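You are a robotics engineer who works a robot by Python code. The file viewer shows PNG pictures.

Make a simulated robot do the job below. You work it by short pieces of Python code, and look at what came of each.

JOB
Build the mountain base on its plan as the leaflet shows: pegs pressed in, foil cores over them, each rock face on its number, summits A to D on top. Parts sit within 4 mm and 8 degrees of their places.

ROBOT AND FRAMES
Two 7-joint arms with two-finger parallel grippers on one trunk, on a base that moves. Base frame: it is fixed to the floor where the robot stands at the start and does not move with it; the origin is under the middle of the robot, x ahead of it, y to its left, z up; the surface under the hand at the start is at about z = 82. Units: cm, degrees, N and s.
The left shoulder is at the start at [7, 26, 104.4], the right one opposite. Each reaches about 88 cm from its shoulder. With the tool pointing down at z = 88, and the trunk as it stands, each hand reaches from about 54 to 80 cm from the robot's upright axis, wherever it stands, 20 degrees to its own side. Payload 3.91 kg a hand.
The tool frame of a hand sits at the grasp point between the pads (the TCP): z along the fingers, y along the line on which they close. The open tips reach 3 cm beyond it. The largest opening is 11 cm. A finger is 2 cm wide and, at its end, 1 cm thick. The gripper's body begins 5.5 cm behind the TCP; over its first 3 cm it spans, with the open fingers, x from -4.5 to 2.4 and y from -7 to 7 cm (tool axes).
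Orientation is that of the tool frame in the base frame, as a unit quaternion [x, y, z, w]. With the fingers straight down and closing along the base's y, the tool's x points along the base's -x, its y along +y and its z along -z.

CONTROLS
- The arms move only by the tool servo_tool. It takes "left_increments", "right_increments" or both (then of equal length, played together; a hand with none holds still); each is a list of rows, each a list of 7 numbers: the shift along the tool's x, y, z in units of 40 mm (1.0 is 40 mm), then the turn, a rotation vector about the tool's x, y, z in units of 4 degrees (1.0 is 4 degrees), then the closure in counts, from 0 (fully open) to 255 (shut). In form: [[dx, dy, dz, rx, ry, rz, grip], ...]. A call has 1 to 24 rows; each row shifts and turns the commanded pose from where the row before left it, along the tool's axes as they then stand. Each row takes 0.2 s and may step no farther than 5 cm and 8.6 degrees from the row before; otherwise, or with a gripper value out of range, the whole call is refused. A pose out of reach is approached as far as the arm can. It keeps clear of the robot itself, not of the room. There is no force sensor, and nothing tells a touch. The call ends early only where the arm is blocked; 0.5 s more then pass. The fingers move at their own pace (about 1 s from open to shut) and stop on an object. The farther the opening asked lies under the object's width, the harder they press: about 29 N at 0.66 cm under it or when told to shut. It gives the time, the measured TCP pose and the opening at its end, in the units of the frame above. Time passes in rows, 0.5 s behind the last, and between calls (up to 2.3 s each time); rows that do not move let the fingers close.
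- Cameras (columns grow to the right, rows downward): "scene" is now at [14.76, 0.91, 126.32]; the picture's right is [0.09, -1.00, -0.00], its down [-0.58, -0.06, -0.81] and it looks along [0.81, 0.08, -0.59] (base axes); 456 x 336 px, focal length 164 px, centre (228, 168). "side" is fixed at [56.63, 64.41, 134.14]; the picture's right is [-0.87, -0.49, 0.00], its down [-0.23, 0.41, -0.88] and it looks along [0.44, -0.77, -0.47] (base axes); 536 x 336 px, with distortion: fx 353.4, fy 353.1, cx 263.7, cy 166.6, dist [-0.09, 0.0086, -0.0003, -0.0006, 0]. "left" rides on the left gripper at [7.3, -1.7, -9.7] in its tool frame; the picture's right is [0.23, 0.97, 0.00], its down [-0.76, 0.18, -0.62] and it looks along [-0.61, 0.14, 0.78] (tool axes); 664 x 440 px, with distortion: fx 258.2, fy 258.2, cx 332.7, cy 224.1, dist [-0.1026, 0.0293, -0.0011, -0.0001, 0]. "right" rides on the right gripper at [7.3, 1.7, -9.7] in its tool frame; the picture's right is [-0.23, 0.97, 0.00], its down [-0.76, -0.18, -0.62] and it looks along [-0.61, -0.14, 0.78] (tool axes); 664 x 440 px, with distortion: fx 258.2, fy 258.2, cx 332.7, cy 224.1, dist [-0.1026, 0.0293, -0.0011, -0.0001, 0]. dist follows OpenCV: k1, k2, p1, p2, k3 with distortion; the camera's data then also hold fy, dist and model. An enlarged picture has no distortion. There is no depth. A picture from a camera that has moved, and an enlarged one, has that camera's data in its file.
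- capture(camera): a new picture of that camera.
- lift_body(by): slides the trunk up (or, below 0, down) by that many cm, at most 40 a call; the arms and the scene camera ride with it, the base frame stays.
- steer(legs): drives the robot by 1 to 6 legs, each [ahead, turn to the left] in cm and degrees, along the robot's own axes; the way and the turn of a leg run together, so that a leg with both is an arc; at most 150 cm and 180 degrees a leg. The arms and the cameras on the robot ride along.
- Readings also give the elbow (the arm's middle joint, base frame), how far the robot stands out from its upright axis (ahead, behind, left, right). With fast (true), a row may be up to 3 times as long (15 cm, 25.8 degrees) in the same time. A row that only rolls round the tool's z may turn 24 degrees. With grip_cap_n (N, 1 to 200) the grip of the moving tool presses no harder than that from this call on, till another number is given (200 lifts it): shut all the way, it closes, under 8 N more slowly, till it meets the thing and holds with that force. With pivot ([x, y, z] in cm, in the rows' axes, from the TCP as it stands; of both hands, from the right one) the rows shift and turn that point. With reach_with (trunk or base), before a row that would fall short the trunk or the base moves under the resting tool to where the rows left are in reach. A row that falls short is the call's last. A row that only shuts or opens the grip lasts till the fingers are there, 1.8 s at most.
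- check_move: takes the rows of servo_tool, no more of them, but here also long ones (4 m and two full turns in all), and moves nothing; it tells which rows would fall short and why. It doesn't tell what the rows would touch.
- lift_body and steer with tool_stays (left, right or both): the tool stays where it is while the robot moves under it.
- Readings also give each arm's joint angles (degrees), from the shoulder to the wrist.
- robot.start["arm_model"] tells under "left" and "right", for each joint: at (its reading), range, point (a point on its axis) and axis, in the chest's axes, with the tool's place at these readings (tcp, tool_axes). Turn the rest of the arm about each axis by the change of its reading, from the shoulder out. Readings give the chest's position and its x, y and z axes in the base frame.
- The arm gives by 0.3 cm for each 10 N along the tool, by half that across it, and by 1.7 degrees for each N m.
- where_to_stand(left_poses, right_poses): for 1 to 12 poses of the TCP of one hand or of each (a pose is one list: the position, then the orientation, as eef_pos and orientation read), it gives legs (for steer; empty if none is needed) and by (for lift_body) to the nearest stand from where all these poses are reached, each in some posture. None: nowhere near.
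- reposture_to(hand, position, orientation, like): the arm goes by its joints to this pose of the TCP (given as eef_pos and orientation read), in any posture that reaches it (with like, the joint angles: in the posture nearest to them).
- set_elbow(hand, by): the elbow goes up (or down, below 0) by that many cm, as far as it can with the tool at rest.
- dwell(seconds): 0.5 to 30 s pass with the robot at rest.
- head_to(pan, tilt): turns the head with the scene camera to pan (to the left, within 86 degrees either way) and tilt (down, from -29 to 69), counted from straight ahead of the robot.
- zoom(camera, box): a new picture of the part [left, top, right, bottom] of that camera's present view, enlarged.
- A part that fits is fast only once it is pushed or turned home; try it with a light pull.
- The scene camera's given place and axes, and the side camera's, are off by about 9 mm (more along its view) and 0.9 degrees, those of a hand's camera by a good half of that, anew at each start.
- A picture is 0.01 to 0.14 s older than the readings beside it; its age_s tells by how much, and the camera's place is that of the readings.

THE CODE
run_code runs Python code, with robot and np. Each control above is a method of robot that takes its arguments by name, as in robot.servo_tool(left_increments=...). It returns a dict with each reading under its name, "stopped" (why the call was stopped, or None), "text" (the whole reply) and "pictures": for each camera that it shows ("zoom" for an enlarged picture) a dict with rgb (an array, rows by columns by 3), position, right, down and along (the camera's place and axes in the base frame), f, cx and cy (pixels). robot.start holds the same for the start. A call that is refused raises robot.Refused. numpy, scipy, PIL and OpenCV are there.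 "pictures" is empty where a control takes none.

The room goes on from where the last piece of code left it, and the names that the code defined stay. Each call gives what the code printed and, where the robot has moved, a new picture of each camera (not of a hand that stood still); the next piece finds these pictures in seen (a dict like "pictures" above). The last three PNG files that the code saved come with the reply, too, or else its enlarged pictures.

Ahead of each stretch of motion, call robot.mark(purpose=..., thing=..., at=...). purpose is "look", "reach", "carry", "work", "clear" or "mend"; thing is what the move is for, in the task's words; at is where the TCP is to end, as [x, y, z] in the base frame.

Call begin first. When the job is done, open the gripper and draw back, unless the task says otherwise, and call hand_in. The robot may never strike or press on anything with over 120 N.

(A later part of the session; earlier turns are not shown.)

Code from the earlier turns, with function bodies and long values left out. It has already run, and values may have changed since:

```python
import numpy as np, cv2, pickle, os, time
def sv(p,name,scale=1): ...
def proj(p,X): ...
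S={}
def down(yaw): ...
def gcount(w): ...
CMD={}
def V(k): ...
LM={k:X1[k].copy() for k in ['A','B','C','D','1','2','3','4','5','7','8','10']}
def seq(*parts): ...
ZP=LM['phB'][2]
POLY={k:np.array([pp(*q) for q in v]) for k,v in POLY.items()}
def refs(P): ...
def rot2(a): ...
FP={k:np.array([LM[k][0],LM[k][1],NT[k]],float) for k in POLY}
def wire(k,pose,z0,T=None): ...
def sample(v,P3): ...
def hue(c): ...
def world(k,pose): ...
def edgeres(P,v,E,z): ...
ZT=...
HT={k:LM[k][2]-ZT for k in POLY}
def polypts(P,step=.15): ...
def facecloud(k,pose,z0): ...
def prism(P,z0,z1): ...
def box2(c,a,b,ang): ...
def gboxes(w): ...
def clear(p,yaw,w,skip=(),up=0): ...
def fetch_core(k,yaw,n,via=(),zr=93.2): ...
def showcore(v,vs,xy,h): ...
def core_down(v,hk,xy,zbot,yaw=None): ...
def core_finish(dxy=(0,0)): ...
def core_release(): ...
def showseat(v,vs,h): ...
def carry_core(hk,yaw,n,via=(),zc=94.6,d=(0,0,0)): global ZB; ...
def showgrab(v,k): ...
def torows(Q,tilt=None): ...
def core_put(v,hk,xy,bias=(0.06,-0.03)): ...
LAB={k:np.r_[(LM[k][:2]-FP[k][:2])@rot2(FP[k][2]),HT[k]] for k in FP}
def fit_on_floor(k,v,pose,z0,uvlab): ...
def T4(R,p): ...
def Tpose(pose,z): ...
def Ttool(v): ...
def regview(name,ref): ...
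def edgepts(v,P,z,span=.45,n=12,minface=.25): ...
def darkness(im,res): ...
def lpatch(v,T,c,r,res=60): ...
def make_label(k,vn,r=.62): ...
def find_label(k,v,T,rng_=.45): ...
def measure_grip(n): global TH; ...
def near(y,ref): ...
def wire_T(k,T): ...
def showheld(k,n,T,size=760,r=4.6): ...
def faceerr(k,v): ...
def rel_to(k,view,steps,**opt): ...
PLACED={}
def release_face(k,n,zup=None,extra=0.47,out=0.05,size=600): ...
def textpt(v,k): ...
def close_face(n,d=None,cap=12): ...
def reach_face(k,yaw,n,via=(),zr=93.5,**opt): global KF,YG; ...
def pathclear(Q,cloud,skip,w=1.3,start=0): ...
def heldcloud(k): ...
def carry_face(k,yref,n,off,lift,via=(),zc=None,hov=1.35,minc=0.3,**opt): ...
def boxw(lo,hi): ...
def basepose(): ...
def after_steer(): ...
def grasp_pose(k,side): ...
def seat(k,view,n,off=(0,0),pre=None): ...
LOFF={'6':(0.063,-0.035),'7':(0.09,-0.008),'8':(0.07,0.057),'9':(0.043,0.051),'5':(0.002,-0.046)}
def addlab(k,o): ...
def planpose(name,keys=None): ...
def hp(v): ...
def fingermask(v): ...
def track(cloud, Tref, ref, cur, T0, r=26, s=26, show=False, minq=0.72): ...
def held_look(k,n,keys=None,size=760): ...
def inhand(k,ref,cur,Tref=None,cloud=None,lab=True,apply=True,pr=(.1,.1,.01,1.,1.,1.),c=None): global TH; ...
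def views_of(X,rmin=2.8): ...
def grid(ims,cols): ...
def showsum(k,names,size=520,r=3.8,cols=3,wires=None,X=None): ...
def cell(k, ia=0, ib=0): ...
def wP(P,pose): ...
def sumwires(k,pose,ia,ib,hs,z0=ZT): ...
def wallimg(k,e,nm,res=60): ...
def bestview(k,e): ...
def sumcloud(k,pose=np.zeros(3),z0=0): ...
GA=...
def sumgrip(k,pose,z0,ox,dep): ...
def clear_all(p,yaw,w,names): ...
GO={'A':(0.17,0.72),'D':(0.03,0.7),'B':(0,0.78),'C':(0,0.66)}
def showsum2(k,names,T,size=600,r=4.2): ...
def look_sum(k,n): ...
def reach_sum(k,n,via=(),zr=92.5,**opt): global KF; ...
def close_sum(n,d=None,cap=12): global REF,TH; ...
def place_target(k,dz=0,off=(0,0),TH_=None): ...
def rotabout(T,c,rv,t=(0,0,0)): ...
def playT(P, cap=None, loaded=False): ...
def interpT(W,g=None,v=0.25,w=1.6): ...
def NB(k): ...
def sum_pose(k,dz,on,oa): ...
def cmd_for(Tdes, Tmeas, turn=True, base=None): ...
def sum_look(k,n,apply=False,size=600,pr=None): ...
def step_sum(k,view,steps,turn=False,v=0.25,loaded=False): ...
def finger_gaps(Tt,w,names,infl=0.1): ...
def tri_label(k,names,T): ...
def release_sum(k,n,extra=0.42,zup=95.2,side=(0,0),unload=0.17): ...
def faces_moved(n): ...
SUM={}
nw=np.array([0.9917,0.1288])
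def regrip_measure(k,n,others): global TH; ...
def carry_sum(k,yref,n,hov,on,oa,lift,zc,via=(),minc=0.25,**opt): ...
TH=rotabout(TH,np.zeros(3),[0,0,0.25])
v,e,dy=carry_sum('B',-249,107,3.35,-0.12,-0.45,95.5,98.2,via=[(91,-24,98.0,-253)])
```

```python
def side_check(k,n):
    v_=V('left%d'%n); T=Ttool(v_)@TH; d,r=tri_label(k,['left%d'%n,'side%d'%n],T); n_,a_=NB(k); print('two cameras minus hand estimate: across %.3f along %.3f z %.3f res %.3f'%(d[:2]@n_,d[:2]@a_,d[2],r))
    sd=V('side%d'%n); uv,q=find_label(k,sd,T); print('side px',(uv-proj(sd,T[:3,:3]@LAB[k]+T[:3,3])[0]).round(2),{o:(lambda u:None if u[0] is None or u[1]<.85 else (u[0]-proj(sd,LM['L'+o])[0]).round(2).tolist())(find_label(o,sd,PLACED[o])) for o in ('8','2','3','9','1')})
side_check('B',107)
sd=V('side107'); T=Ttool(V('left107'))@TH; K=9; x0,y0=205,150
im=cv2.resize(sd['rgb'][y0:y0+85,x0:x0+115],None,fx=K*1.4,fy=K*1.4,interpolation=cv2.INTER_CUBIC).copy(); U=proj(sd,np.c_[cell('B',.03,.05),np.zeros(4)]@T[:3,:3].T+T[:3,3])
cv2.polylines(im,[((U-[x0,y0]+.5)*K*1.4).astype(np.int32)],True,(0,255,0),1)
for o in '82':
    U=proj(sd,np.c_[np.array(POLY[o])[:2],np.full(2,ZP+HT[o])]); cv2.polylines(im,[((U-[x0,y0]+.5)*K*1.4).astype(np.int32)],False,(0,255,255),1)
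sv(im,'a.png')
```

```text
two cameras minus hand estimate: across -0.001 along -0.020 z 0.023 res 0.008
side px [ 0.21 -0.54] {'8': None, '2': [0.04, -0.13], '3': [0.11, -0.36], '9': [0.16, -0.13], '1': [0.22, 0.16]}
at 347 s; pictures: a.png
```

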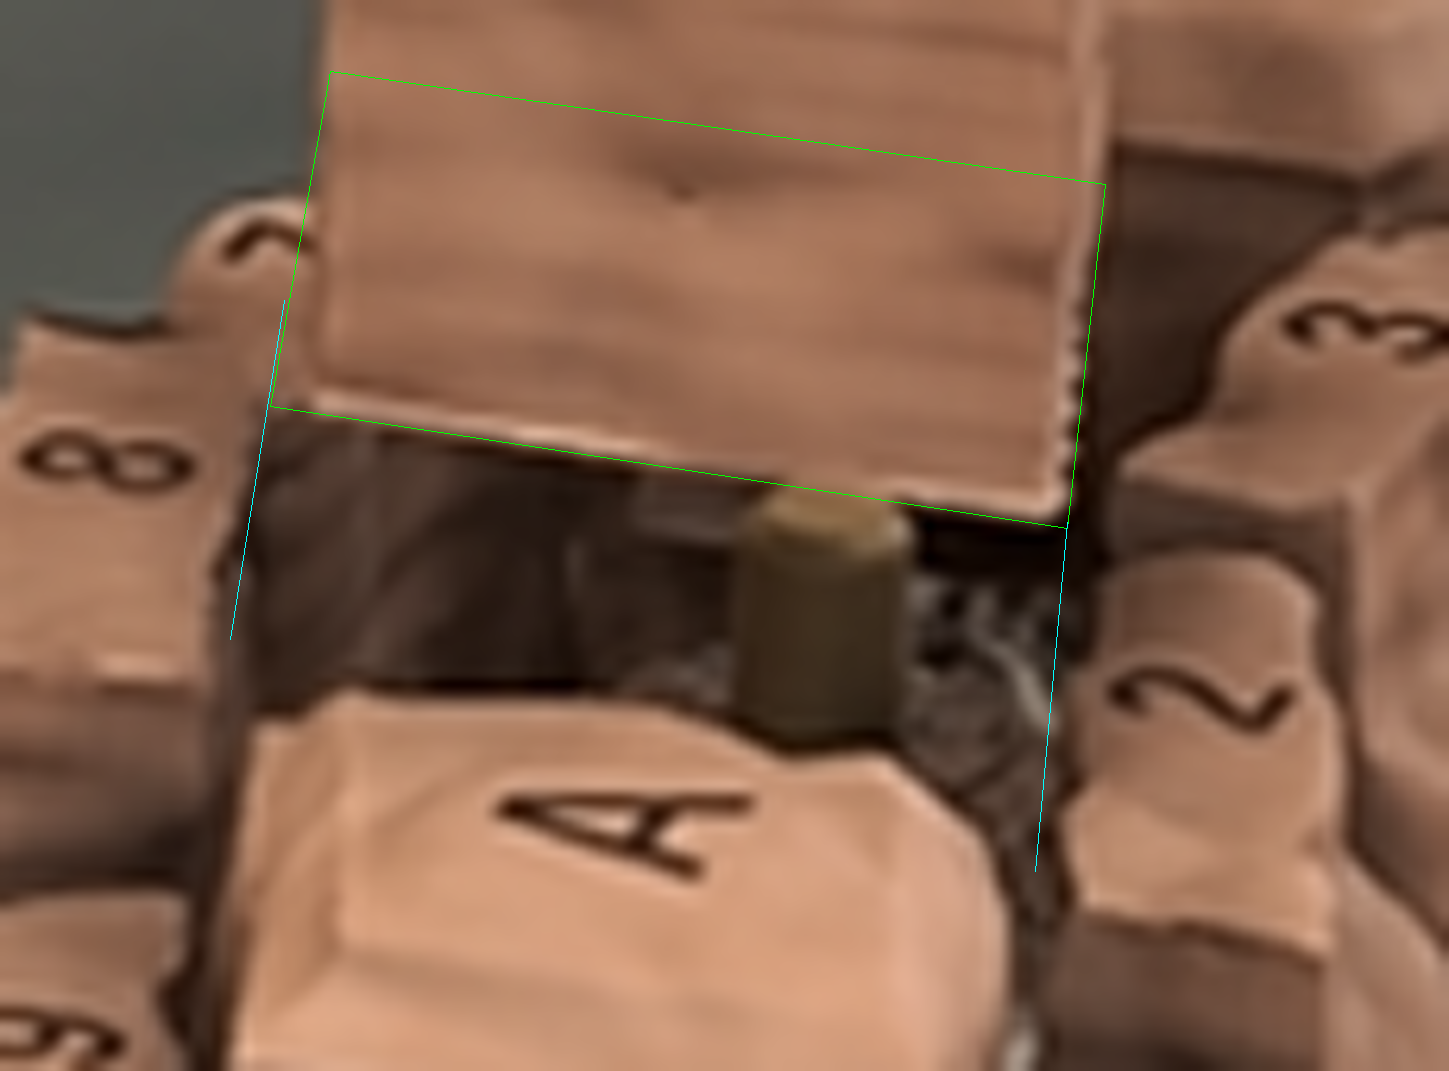

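```python
step_sum('B',v,[(2.95,-0.07,-0.28),(2.5,-0.07,-0.22)],v=0.25); v,e,dy=sum_look('B',108,size=500); side_check('B',108)
```

```text
t 348.7 tcp [ 99.31 -36.51  95.69] yaw 111.19 lean [ 0. -0.] cmd-err [ 0.262 -0.058  0.082] w 3.39 q [  98   57 -118   76  -71    9  -93] elbow [ 85. -19. 129.] chestz 127.37 stopped None
left108 dv [ 0.05  0.05  0.02 -0.01  0.    0.01] B C D MO UN AIN BA SE 6 7 8 3 4  max 2.3
inhand 164 patches d [-0.01  0.01 -0.02 -0.02  0.04 -0.03] res med 0.29 hole in tool [ 0.036 -0.025  6.079] was [ 0.045 -0.031  6.06 ]
across 0.051 along -0.148 dz 2.420 yaw -0.51 lean [-0.19  0.15]
two cameras minus hand estimate: across -0.001 along -0.021 z 0.024 res 0.007
side px [ 0.19 -0.56] {'8': None, '2': [0.03, -0.13], '3': [0.1, -0.36], '9': [0.16, -0.13], '1': [0.22, 0.16]}
at 349 s; pictures: scene, left, side, a.png
```

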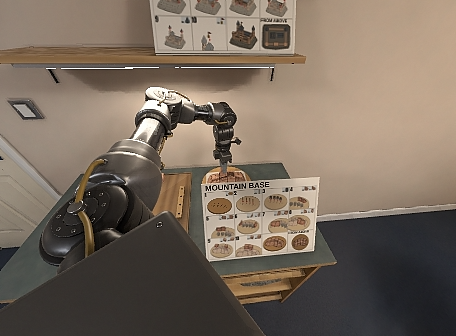

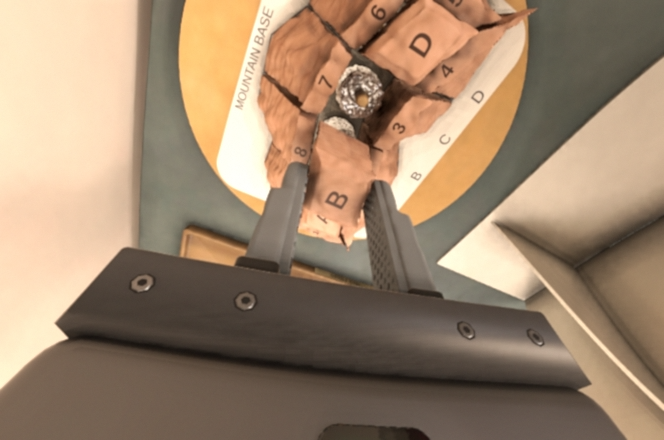

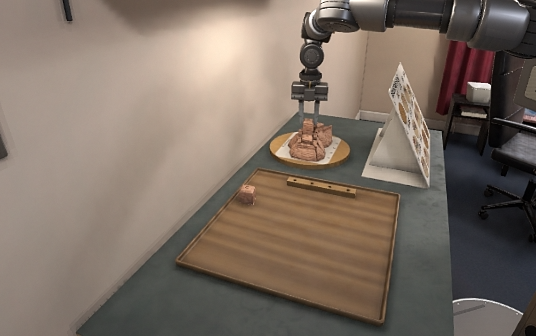

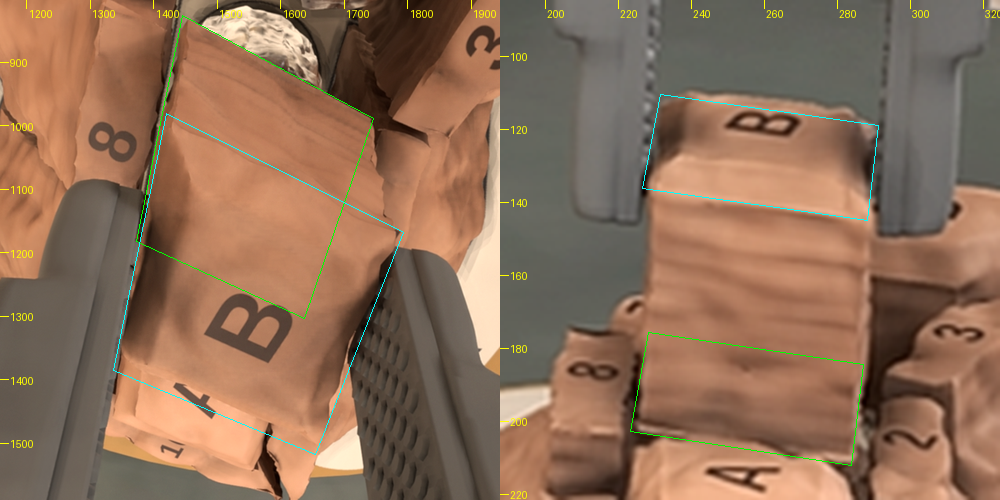

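```python
step_sum('B',v,[(2.42,0.08,0.02),(1.88,0.08,0.02)],v=0.18); v,e,dy=sum_look('B',109,size=500); side_check('B',109); fm=faces_moved(109)
print('A moved',tri_label('A',['side109'],SUM['A'])[0])
```

```text
t 349.9 tcp [ 99.02 -36.31  95.14] yaw 111.19 lean [ 0. -0.] cmd-err [ 0.015 -0.033  0.091] w 3.39 q [  98   58 -118   76  -70    9  -93] elbow [ 85. -19. 129.] chestz 127.37 stopped None
left109 dv [ 0.01  0.02  0.05 -0.   -0.02  0.  ] B C D MO UN AIN BA SE 7 8 3 4  max 2.5
inhand 185 patches d [-0.    0.01 -0.02  0.04 -0.08 -0.06] res med 0.27 hole in tool [ 0.036 -0.036  6.075] was [ 0.045 -0.031  6.06 ]
across 0.048 along 0.102 dz 1.834 yaw -0.50 lean [-0.3  0.1]
two cameras minus hand estimate: across 0.001 along -0.022 z 0.025 res 0.006
side px [ 0.15 -0.59] {'8': None, '2': [0.03, -0.13], '3': [0.1, -0.36], '9': [0.16, -0.13], '1': [0.22, 0.15]}
faces moved {'6': [0.01, 0.02], '7': [-0.01, 0.01], '8': [0.02, -0.01], '3': [-0.0, -0.0], '4': [0.0, -0.0]}
A moved [ 0.     0.003 -0.006]
at 350 s; pictures: scene, left, side, a.png
```

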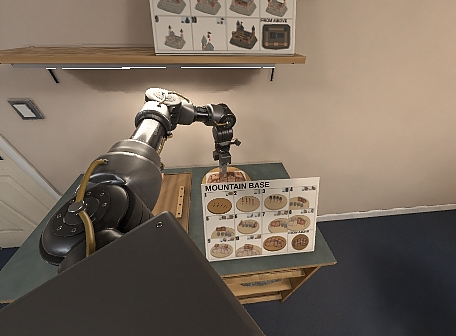

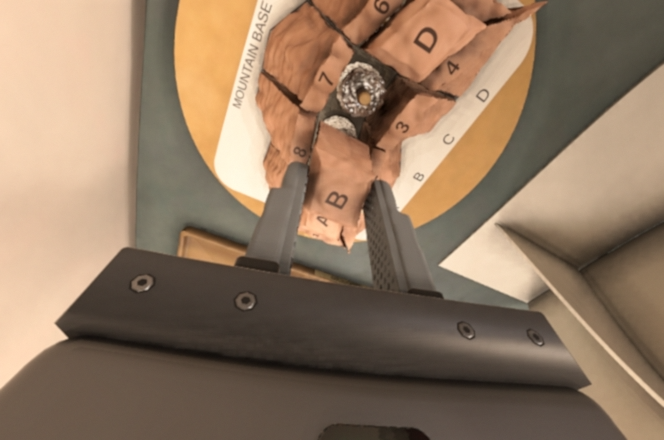

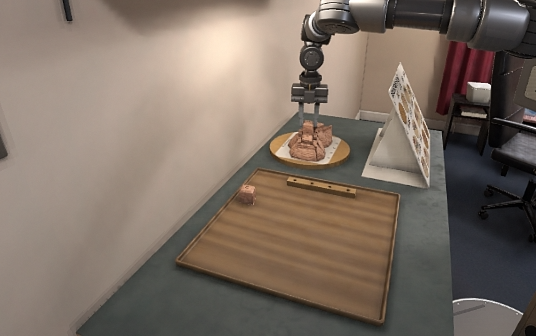

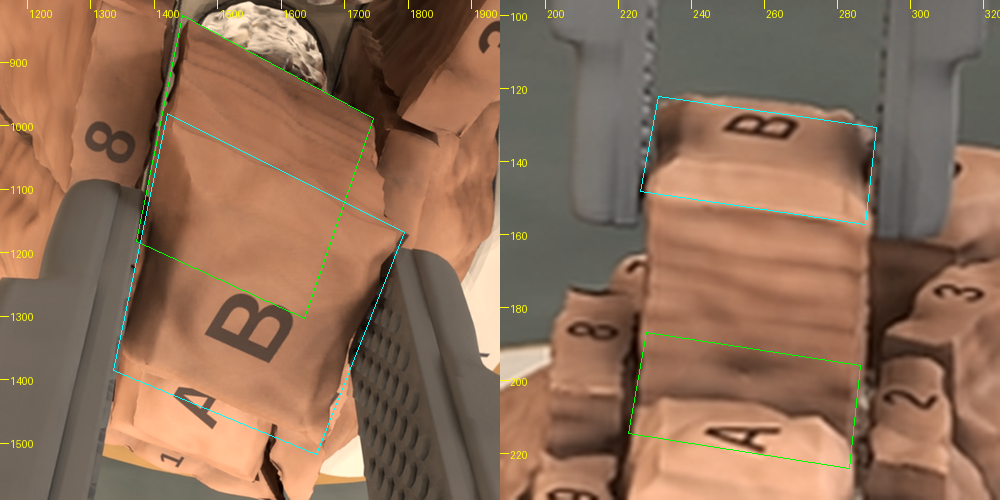

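```python
playT(interpT([(CMD['p']-[0,0,e[2]-0.86],CMD['R'])],v=0.22)); v,e,dy=sum_look('B',110,size=500)
if e[2]<0.97:
    os.replace('a.png','b.png'); playT(interpT([(CMD['p']-[0,0,e[2]+0.17],CMD['R'])],v=0.22)); v,e,dy=sum_look('B',111,size=500); side_check('B',111)
```

```text
t 351.2 tcp [ 98.99 -36.37  94.14] yaw 111.19 lean [ 0. -0.] cmd-err [-0.015 -0.093  0.066] w 3.39 q [  96   57 -118   76  -69    9  -93] elbow [ 85. -19. 129.] chestz 127.37 stopped None
left110 dv [ 0.04  0.01  0.07  0.01 -0.01  0.02] B C D MO UN AIN BA 7 3 4  max 0.7
inhand 197 patches d [ 0.    0.   -0.01  0.04 -0.2  -0.09] res med 0.25 hole in tool [ 0.044 -0.046  6.068] was [ 0.045 -0.031  6.06 ]
across -0.012 along 0.046 dz 0.842 yaw -0.57 lean [-0.38  0.08]
t 352.3 tcp [ 99.1  -36.46  93.28] yaw 111.19 lean [-0.16 -0.03] cmd-err [ 0.095 -0.183  0.218] w 3.39 q [  95   57 -118   75  -68    9  -93] elbow [ 85. -19. 128.] chestz 127.37 stopped None
left111 dv [ 0.03  0.05  0.07 -0.02 -0.02  0.03] B C D MO UN AIN BA 7 1 3 4  max 2.0
inhand 195 patches d [-0.    0.   -0.01  0.03 -0.07 -0.09] res med 0.26 hole in tool [ 0.041 -0.036  6.07 ] was [ 0.045 -0.031  6.06 ]
across -0.069 along 0.028 dz -0.002 yaw -0.56 lean [-0.24  0.07]
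two cameras minus hand estimate: across 0.001 along -0.021 z 0.024 res 0.006
side px [ 0.15 -0.55] {'8': None, '2': [1.43, -0.09], '3': None, '9': [0.16, -0.12], '1': [0.22, 0.16]}
at 352 s; pictures: scene, left, side, b.png, a.png
```

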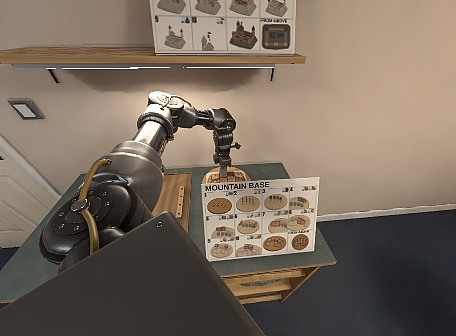

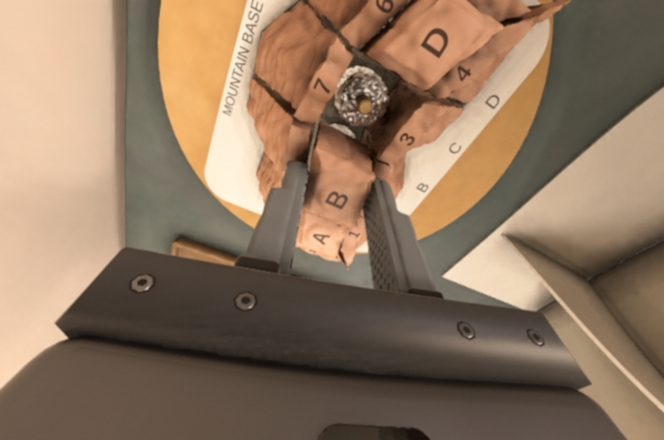

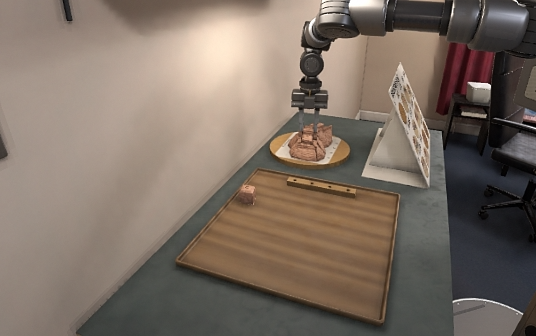

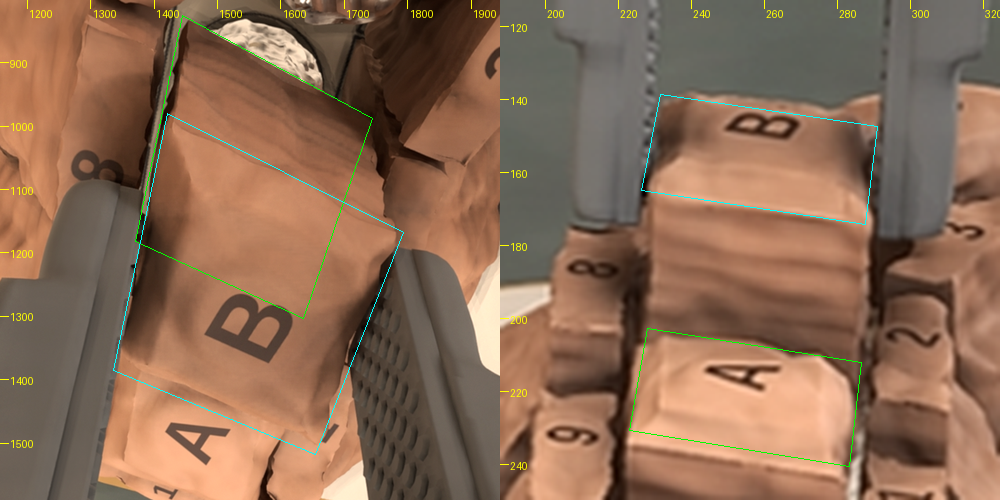

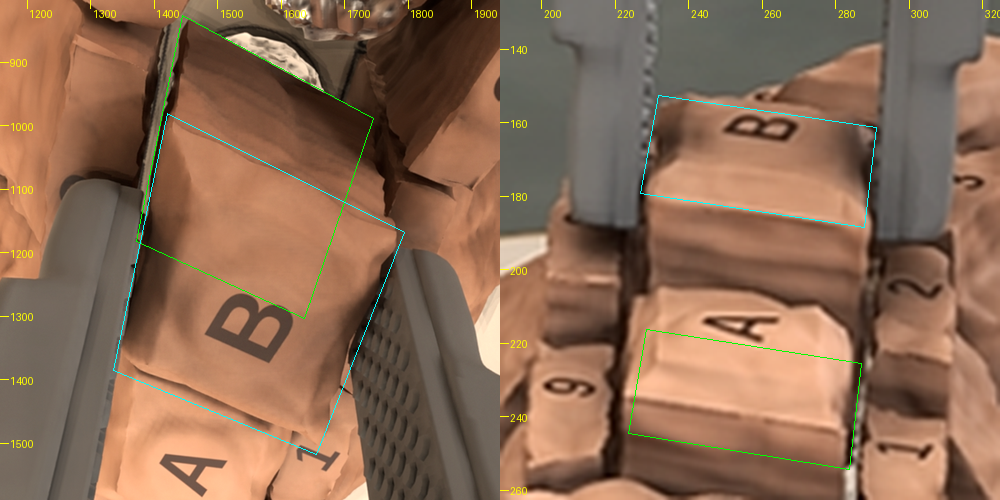

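```python
release_sum('B',112,extra=0.6,zup=96.2,unload=0.13); fm=faces_moved(112)
for k in 'AD': print(k,'moved',tri_label(k,['left112','side112'],SUM[k]))
```

```text
t 354.4 tcp [ 99.27 -36.34  96.35] yaw 111.19 lean [ 0.09 -0.06] cmd-err [ 0.265 -0.063  0.15 ] w 4.5 q [ 101   57 -121   77  -71   11  -92] elbow [ 85. -18. 130.] chestz 126.92 stopped None
left112 dv [ 0.1  -0.05  0.09  0.    0.01  0.02] B C D MO UN AIN BA SE 6 7 8 1 3 4  max 2.0
label off its place [-0.069 -0.009  0.033] across -0.07 along 0.02 res 0.00
faces moved {'6': [0.01, 0.01], '7': [-0.0, 0.0], '8': [0.02, -0.01], '1': [0.01, -0.02], '2': [-0.08, -0.01], '3': [-0.01, -0.0], '4': [-0.0, -0.01]}
no label in side112 0.84810585
A moved (array([0.006, 0.019, 0.01 ]), np.float64(1.89789715121762e-05))
no label in side112 0.6747165
D moved (array([-0.001, -0.005,  0.001]), np.float64(4.66483596230205e-06))
at 354 s; pictures: scene, left, side, a.png
```

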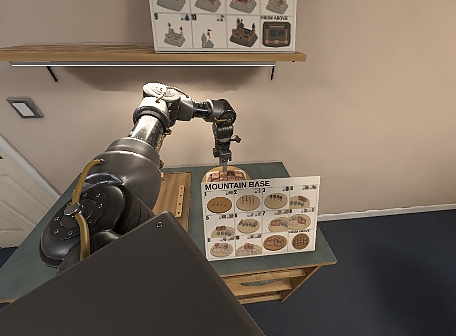

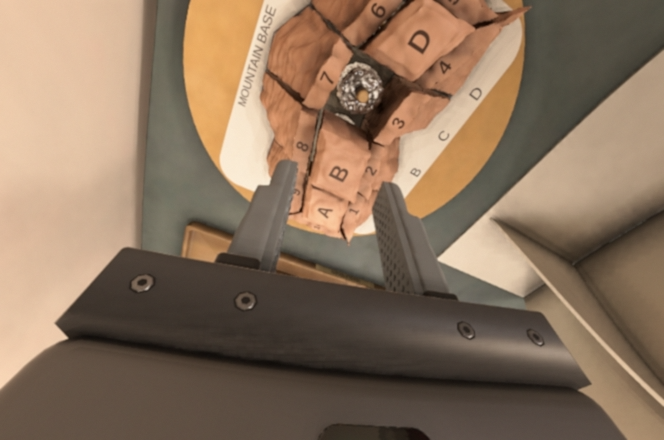

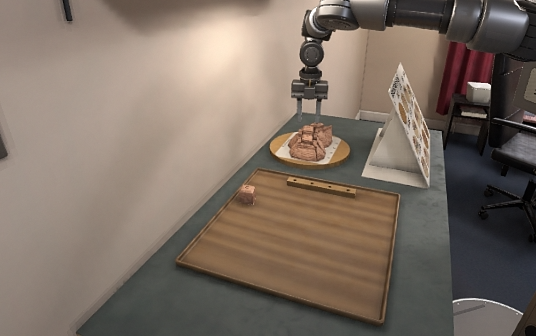

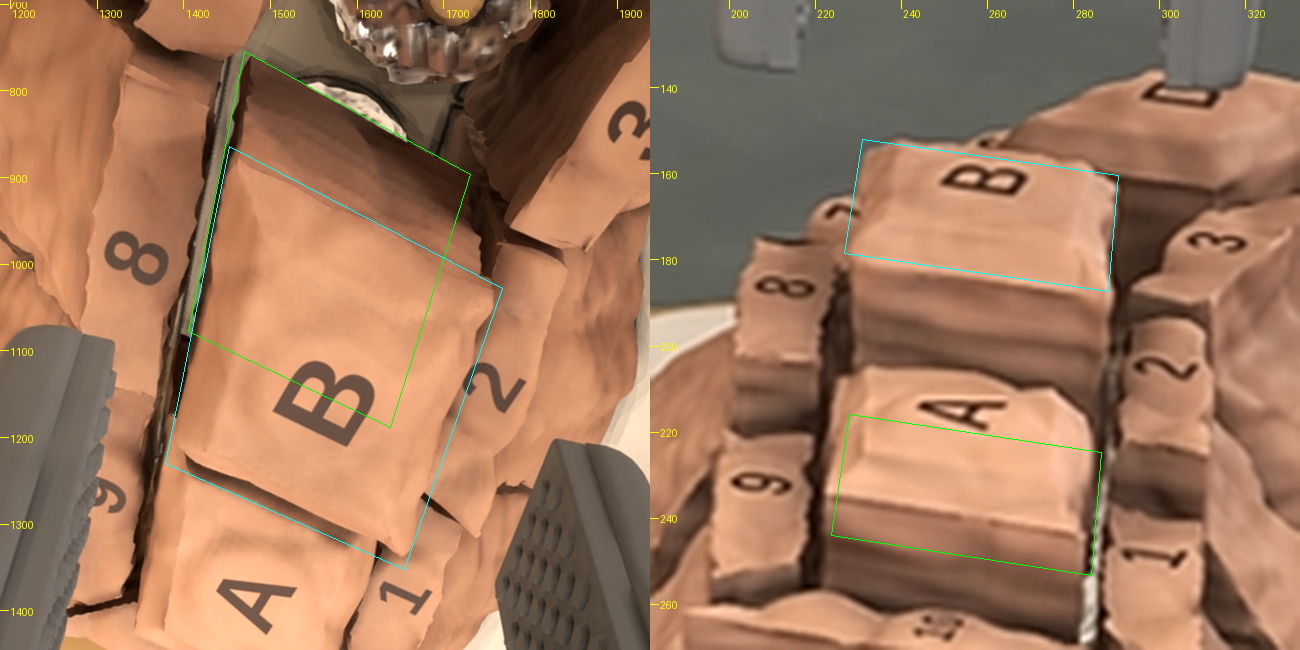

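```python
addlab('2',np.array(LOFF['2'])+[-0.08,-0.01]); GO['C']=(-0.3,0.8)
p,y=sumgrip('C',FP['C'],ZT,*GO['C']); print(p,y)
Q=seq(('go',[(98,-19,95.5,-207),(p[0],p[1],92.8,y,gcount(4.6)),tuple(p)],dict(r=1.2,vend=0.5)))
print('camera depth max',max(((down(q[3])@np.array([[9.8,9.8],[-3.4,-.4],[0,0]])).T[:,:2]@nw).max()+q[:2]@nw for q in Q))
dd=reach_sum('C',113,via=[(98,-19,95.5,-207)],zr=92.8)
```

```text
[100.563  -1.785  88.183] -165.58101412791552
camera depth max 109.17667190369201
clearance 1.8 1.5:sB 1.6 2.8 3.3 - - - - - - - - - -
15 rows ok
t 357.8 tcp [100.6   -1.73  88.29] yaw -165.52 lean [ 0.13 -0.1 ] cmd-err [0.037 0.055 0.027] w 4.56 q [  87   85 -121   58  -59   18  -52] elbow [ 79.  -1. 125.] chestz 126.92 stopped None
left113o dv [-0.05  0.14  0.01 -0.02 -0.01 -0.  ] res {'SC': 0.7}
want-minus-tcp [ 0.075 -0.157 -0.181] tool axes [0.033 0.17  0.181] yaw -165.58101412791552 -165.55321514536857 ncc 0.99 edges {0: -0.08}
at 358 s; pictures: scene, left, side, a.png
```

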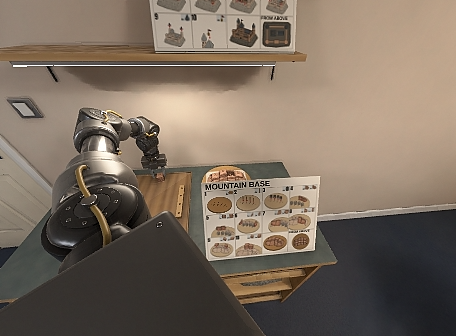

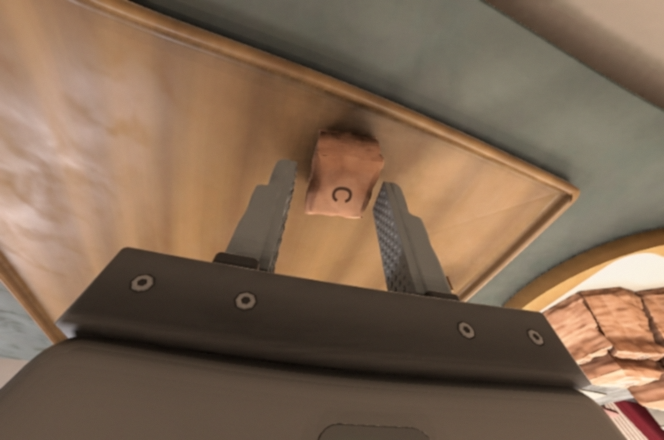

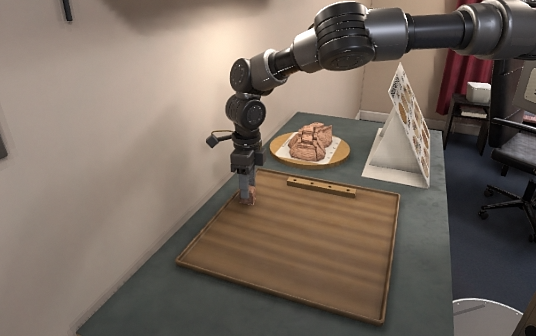

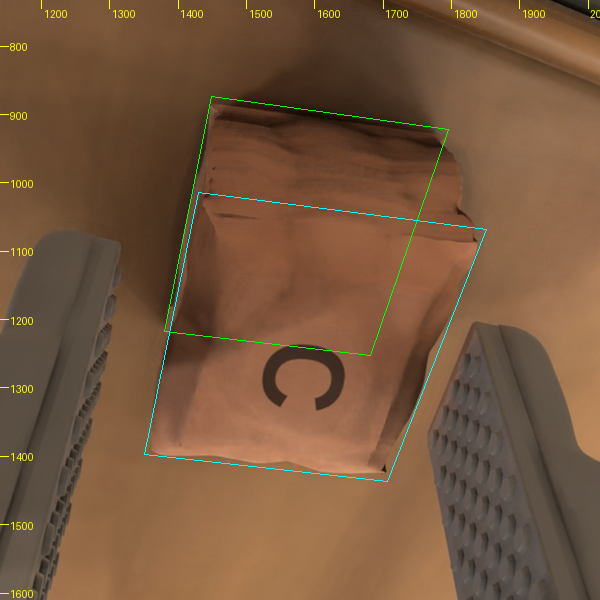

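```python
FP['C'][:2]+=rot2(FP['C'][2])@[0,-0.06]; LAB['C'][1]+=0.06
close_sum(113,d=np.array([0.02,-0.11,-0.14])); TREF=None
```

```text
t 359.1 tcp [100.46  -1.76  88.09] yaw -165.52 lean [0.11 0.01] cmd-err [-0.123  0.135 -0.033] w 3.46 q [  86   85 -122   58  -59   18  -51] elbow [ 79.  -2. 125.] chestz 126.92 stopped None
regview: few matches
moved by closing [-0.063  0.03 ] ncc 1.00
inhand 243 patches d [ 0.   -0.01 -0.   -0.08 -0.1   0.11] res med 0.20 hole in tool [ 0.263 -0.008  5.607] was [ 0.279 -0.018  5.605]
grip depth 0.86 lean [0.04 0.12] yaw vs tool 0.01
at 359 s; pictures: scene, left, side, a.png
```

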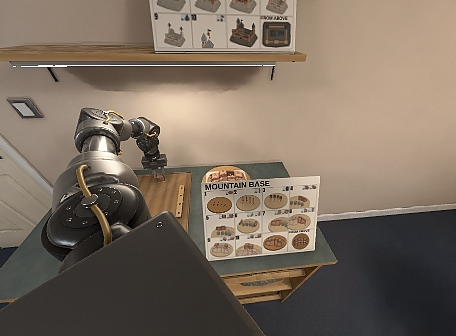

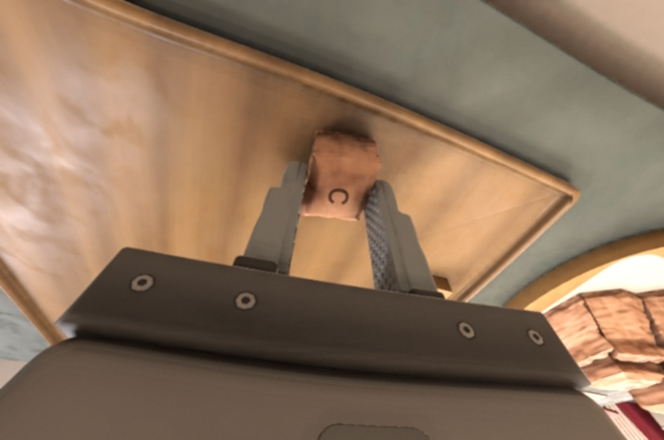

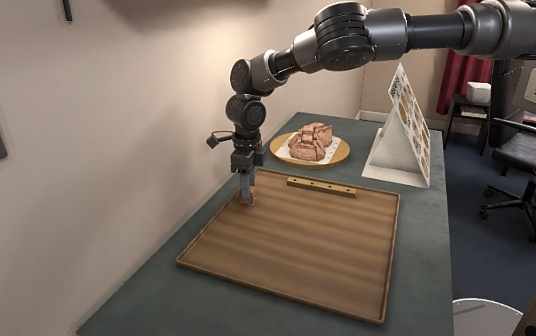

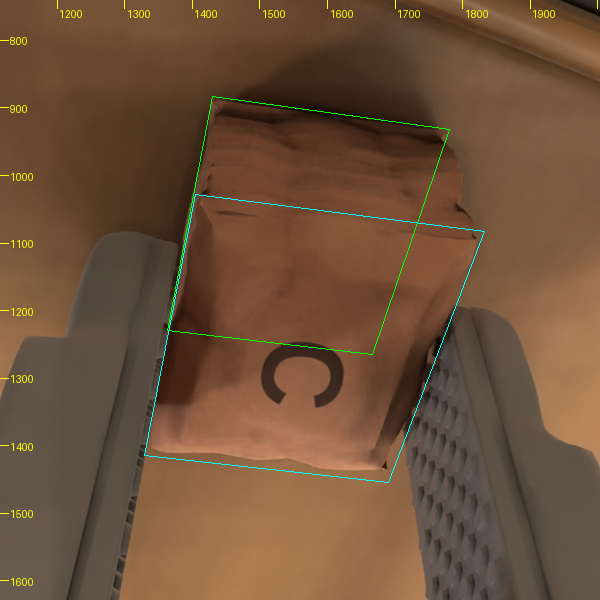

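```python
v,e,dy=carry_sum('C',-88.5,114,3.4,0.1,-0.7,94.0,98.6,via=[(97.5,-25,98.4,-112)])
side_check('C',114)
```

```text
clearance - - - - - - - - 3.9 2.7 1.3:sB 1.3:sB 1.2:sB 0.8:sB 0.6:sD
15 rows ok
t 362.6 tcp [100.29 -41.16  96.22] yaw -88.70 lean [ 0.   -0.16] cmd-err [0.226 0.068 0.023] w 3.46 q [  98   50 -117   68  -72   12   67] elbow [ 85. -24. 129.] chestz 127.12 stopped None
left114 dv [-0.01 -0.08  0.01  0.01  0.05 -0.05] B C D MO UN AIN BA SE 8 2 3  max 1.6
inhand 151 patches d [-0.   -0.01 -0.01 -0.61 -0.15  0.15] res med 0.43 hole in tool [0.213 0.006 5.613] was [ 0.263 -0.008  5.607]
across 0.235 along -0.645 dz 3.375 yaw -0.01 lean [-0.24  0.92]
two cameras minus hand estimate: across -0.006 along 0.034 z 0.036 res 0.000
side px [-0.09 -0.4 ] {'8': None, '2': [0.08, -0.25], '3': [0.1, -0.38], '9': [0.17, -0.13], '1': [0.22, 0.16]}
at 363 s; pictures: scene, left, side, a.png
```

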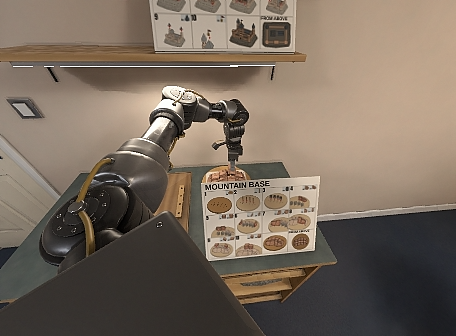

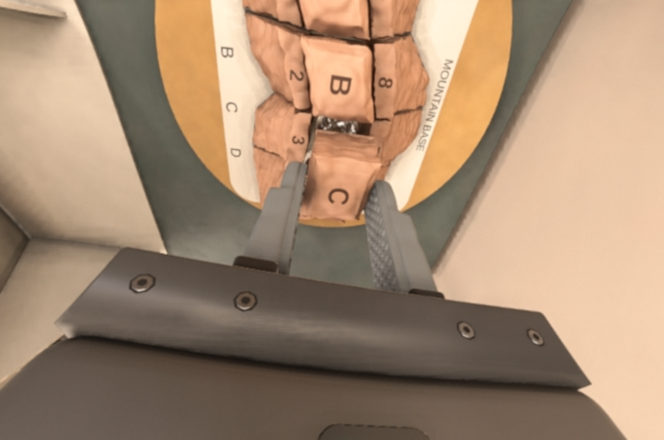

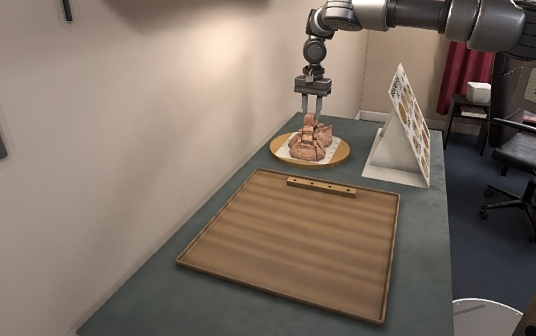

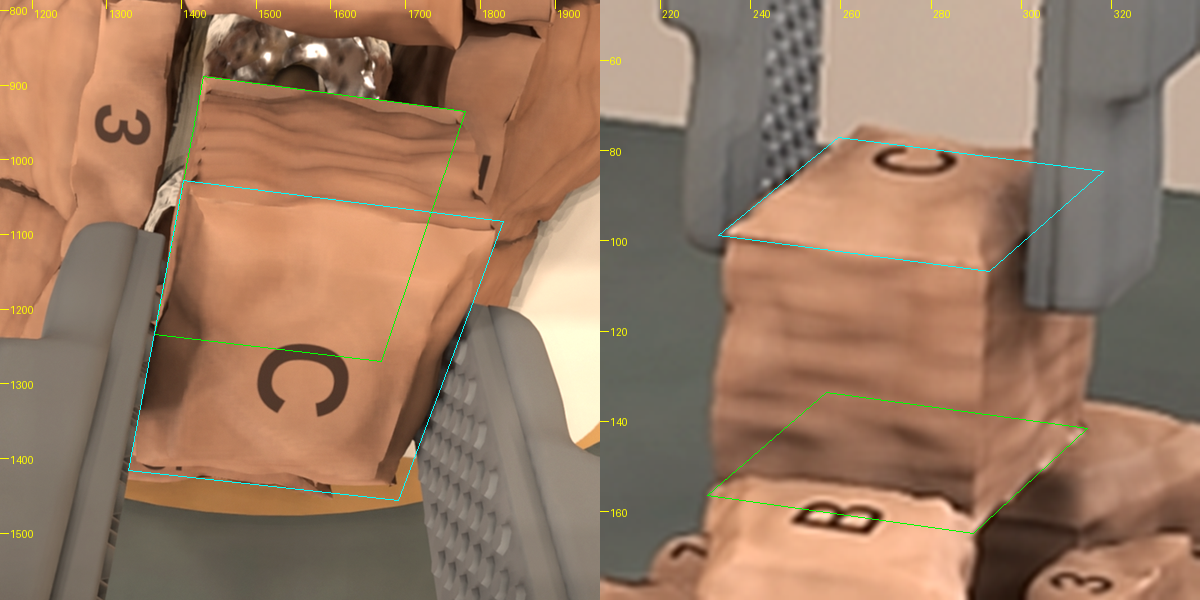

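```python
step_sum('C',v,[(3.2,0.13,-0.2),(3.02,0.11,-0.05)],v=0.2); v,e,dy=sum_look('C',115,size=500); side_check('C',115)
```

```text
t 364.2 tcp [100.07 -40.56  95.7 ] yaw -88.70 lean [-0.08 -0.08] cmd-err [ 0.146  0.076 -0.142] w 3.46 q [  98   51 -117   69  -71   12   67] elbow [ 85. -23. 129.] chestz 127.12 stopped None
left115 dv [-0.    0.06  0.04 -0.02 -0.    0.03] B C D MO UN AIN BA SE 8 9 2 3  max 2.1
inhand 142 patches d [ 0.01 -0.02 -0.05  0.23 -0.21  0.17] res med 0.27 hole in tool [0.207 0.026 5.66 ] was [0.213 0.006 5.613]
across 0.083 along -0.151 dz 2.935 yaw 0.11 lean [-0.38  0.68]
two cameras minus hand estimate: across -0.011 along 0.032 z 0.036 res 0.005
side px [ 0.1  -0.41] {'8': None, '2': [0.08, -0.25], '3': [0.06, -0.38], '9': [0.17, -0.13], '1': [0.23, 0.16]}
at 364 s; pictures: scene, left, side, a.png
```

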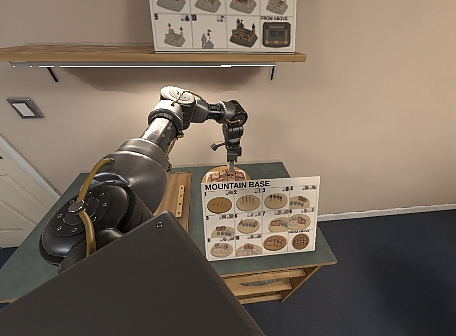

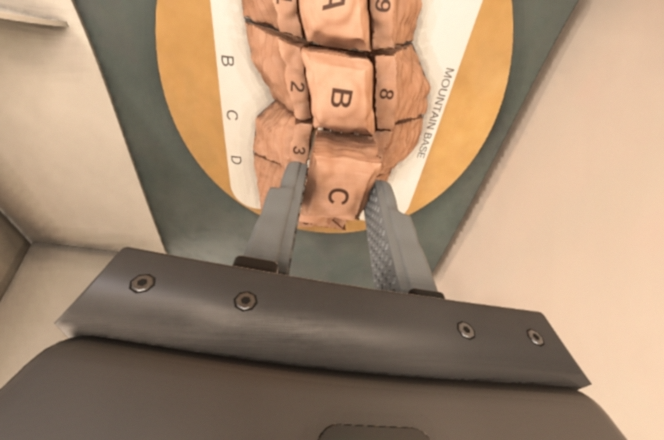

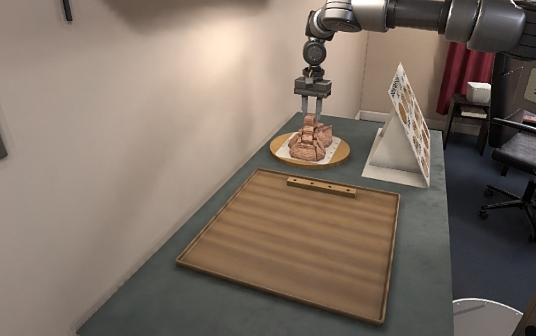

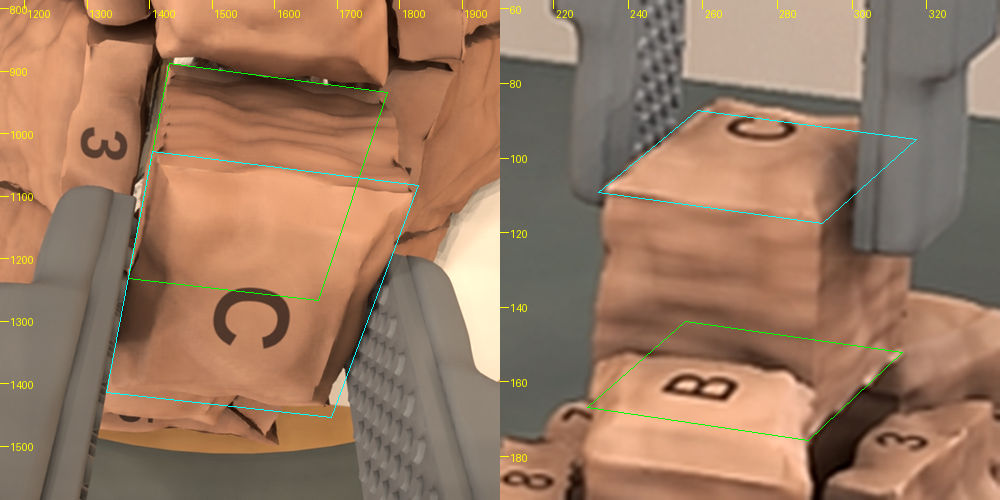

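```python
step_sum('C',v,[(2.9,0.09,-0.03),(2.2,0.09,-0.03)],v=0.18); v,e,dy=sum_look('C',116,size=500); side_check('C',116)
```

```text
t 365.6 tcp [100.08 -40.52  94.97] yaw -88.70 lean [-0.08 -0.08] cmd-err [ 0.131  0.001 -0.09 ] w 3.46 q [  96   51 -117   69  -70   12   67] elbow [ 85. -23. 129.] chestz 127.12 stopped None
left116 dv [ 0.08 -0.03  0.02 -0.02  0.01  0.01] B C D MO UN AIN BA SE 8 9 2 3  max 1.9
inhand 135 patches d [ 0.01 -0.02 -0.05  0.33 -0.09  0.15] res med 0.27 hole in tool [0.211 0.018 5.663] was [0.213 0.006 5.613]
across 0.184 along -0.042 dz 2.204 yaw 0.10 lean [-0.24  0.55]
two cameras minus hand estimate: across -0.007 along 0.035 z 0.037 res 0.000
side px [-0.07 -0.42] {'8': None, '2': [0.08, -0.24], '3': [0.07, -0.38], '9': [0.17, -0.13], '1': [0.23, 0.16]}
at 366 s; pictures: scene, left, side, a.png
```

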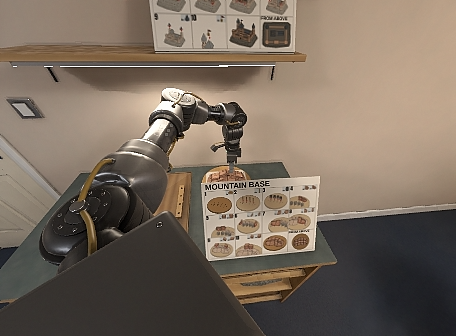

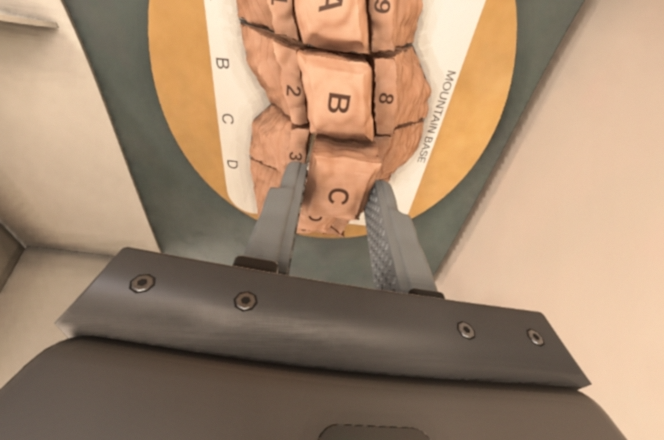

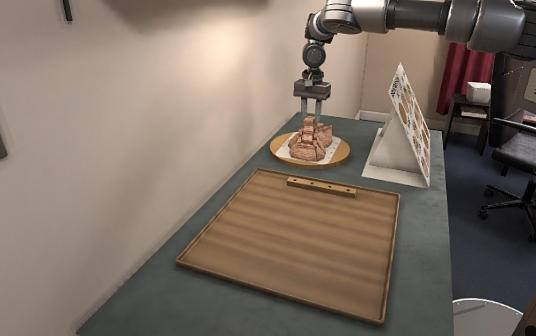

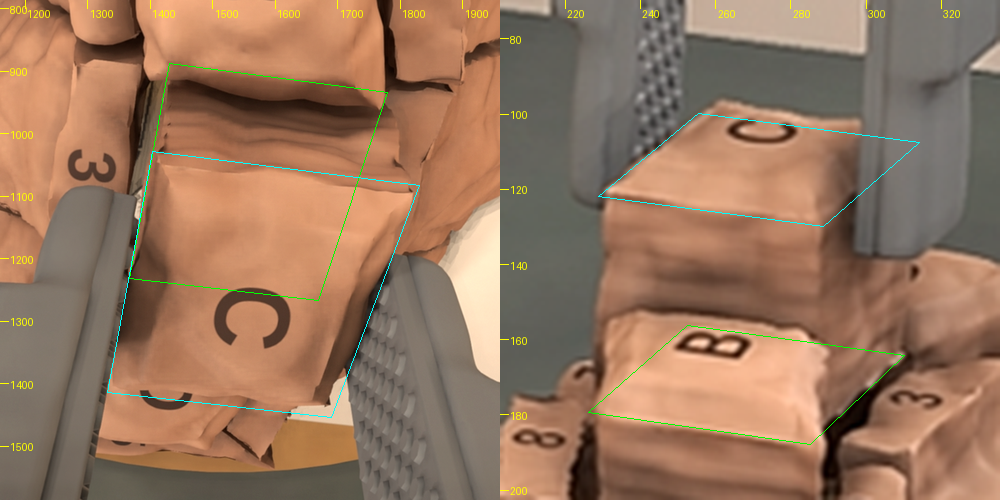

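```python
step_sum('C',v,[(2.15,-0.03,-0.02)],v=0.12); v,e,dy=sum_look('C',117,size=500); side_check('C',117)
```

```text
t 366.2 tcp [ 99.87 -40.52  94.98] yaw -88.70 lean [ 0.   -0.16] cmd-err [ 0.124 -0.013  0.025] w 3.46 q [  96   51 -117   70  -70   11   67] elbow [ 85. -23. 129.] chestz 127.12 stopped None
left117 dv [-0.   -0.04  0.02 -0.02  0.    0.09] B C D MO UN AIN BA SE 8 9 2  max 2.1
inhand 140 patches d [ 0.01 -0.02 -0.05  0.3  -0.04  0.11] res med 0.28 hole in tool [0.21  0.015 5.661] was [0.213 0.006 5.613]
across -0.094 along -0.077 dz 2.146 yaw 0.04 lean [-0.26  0.59]
two cameras minus hand estimate: across -0.009 along 0.031 z 0.033 res 0.004
side px [ 0.06 -0.37] {'8': None, '2': [0.08, -0.24], '3': [0.93, -0.34], '9': [0.17, -0.13], '1': [0.23, 0.16]}
at 366 s; pictures: scene, side, a.png
```

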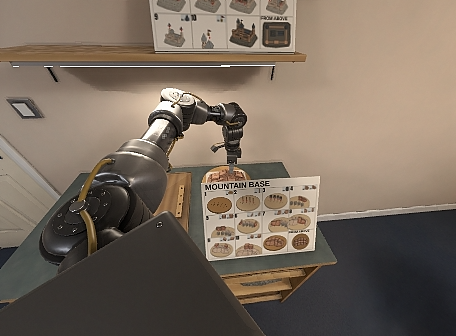

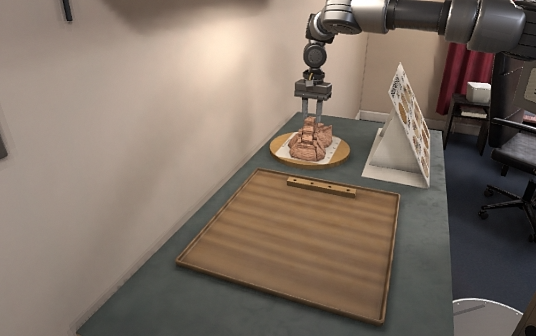

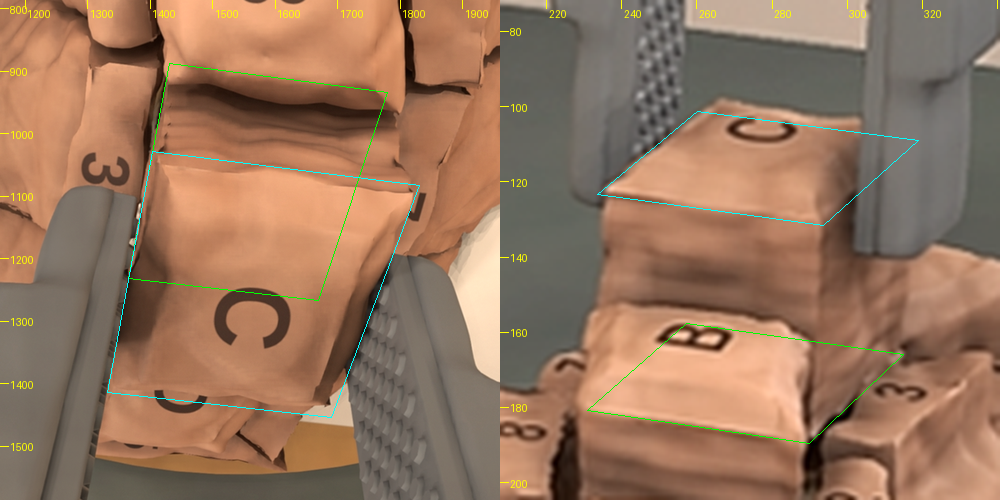

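```python
step_sum('C',v,[(1.8,-0.09,-0.03),(1.3,-0.04,-0.03)],v=0.2); v,e,dy=sum_look('C',118,size=500); side_check('C',118)
```

```text
t 367.6 tcp [ 99.87 -40.48  94.13] yaw -88.70 lean [-0.08 -0.08] cmd-err [ 0.063 -0.019  0.068] w 3.46 q [  95   51 -117   69  -70   11   67] elbow [ 85. -23. 128.] chestz 127.12 stopped None
left118 dv [ 0.   -0.05  0.   -0.04 -0.03  0.  ] B C D MO UN AIN BA SE 8 9 2  max 2.1
inhand 126 patches d [ 0.   -0.01 -0.04  0.68  0.03  0.19] res med 0.23 hole in tool [0.242 0.005 5.654] was [0.213 0.006 5.613]
across -0.051 along 0.027 dz 1.244 yaw 0.14 lean [-0.1   0.21]
two cameras minus hand estimate: across -0.007 along 0.043 z 0.050 res 0.002
side px [-0.15 -0.57] {'8': None, '2': [0.09, -0.25], '3': None, '9': [0.17, -0.13], '1': [0.22, 0.15]}
at 368 s; pictures: scene, left, side, a.png
```

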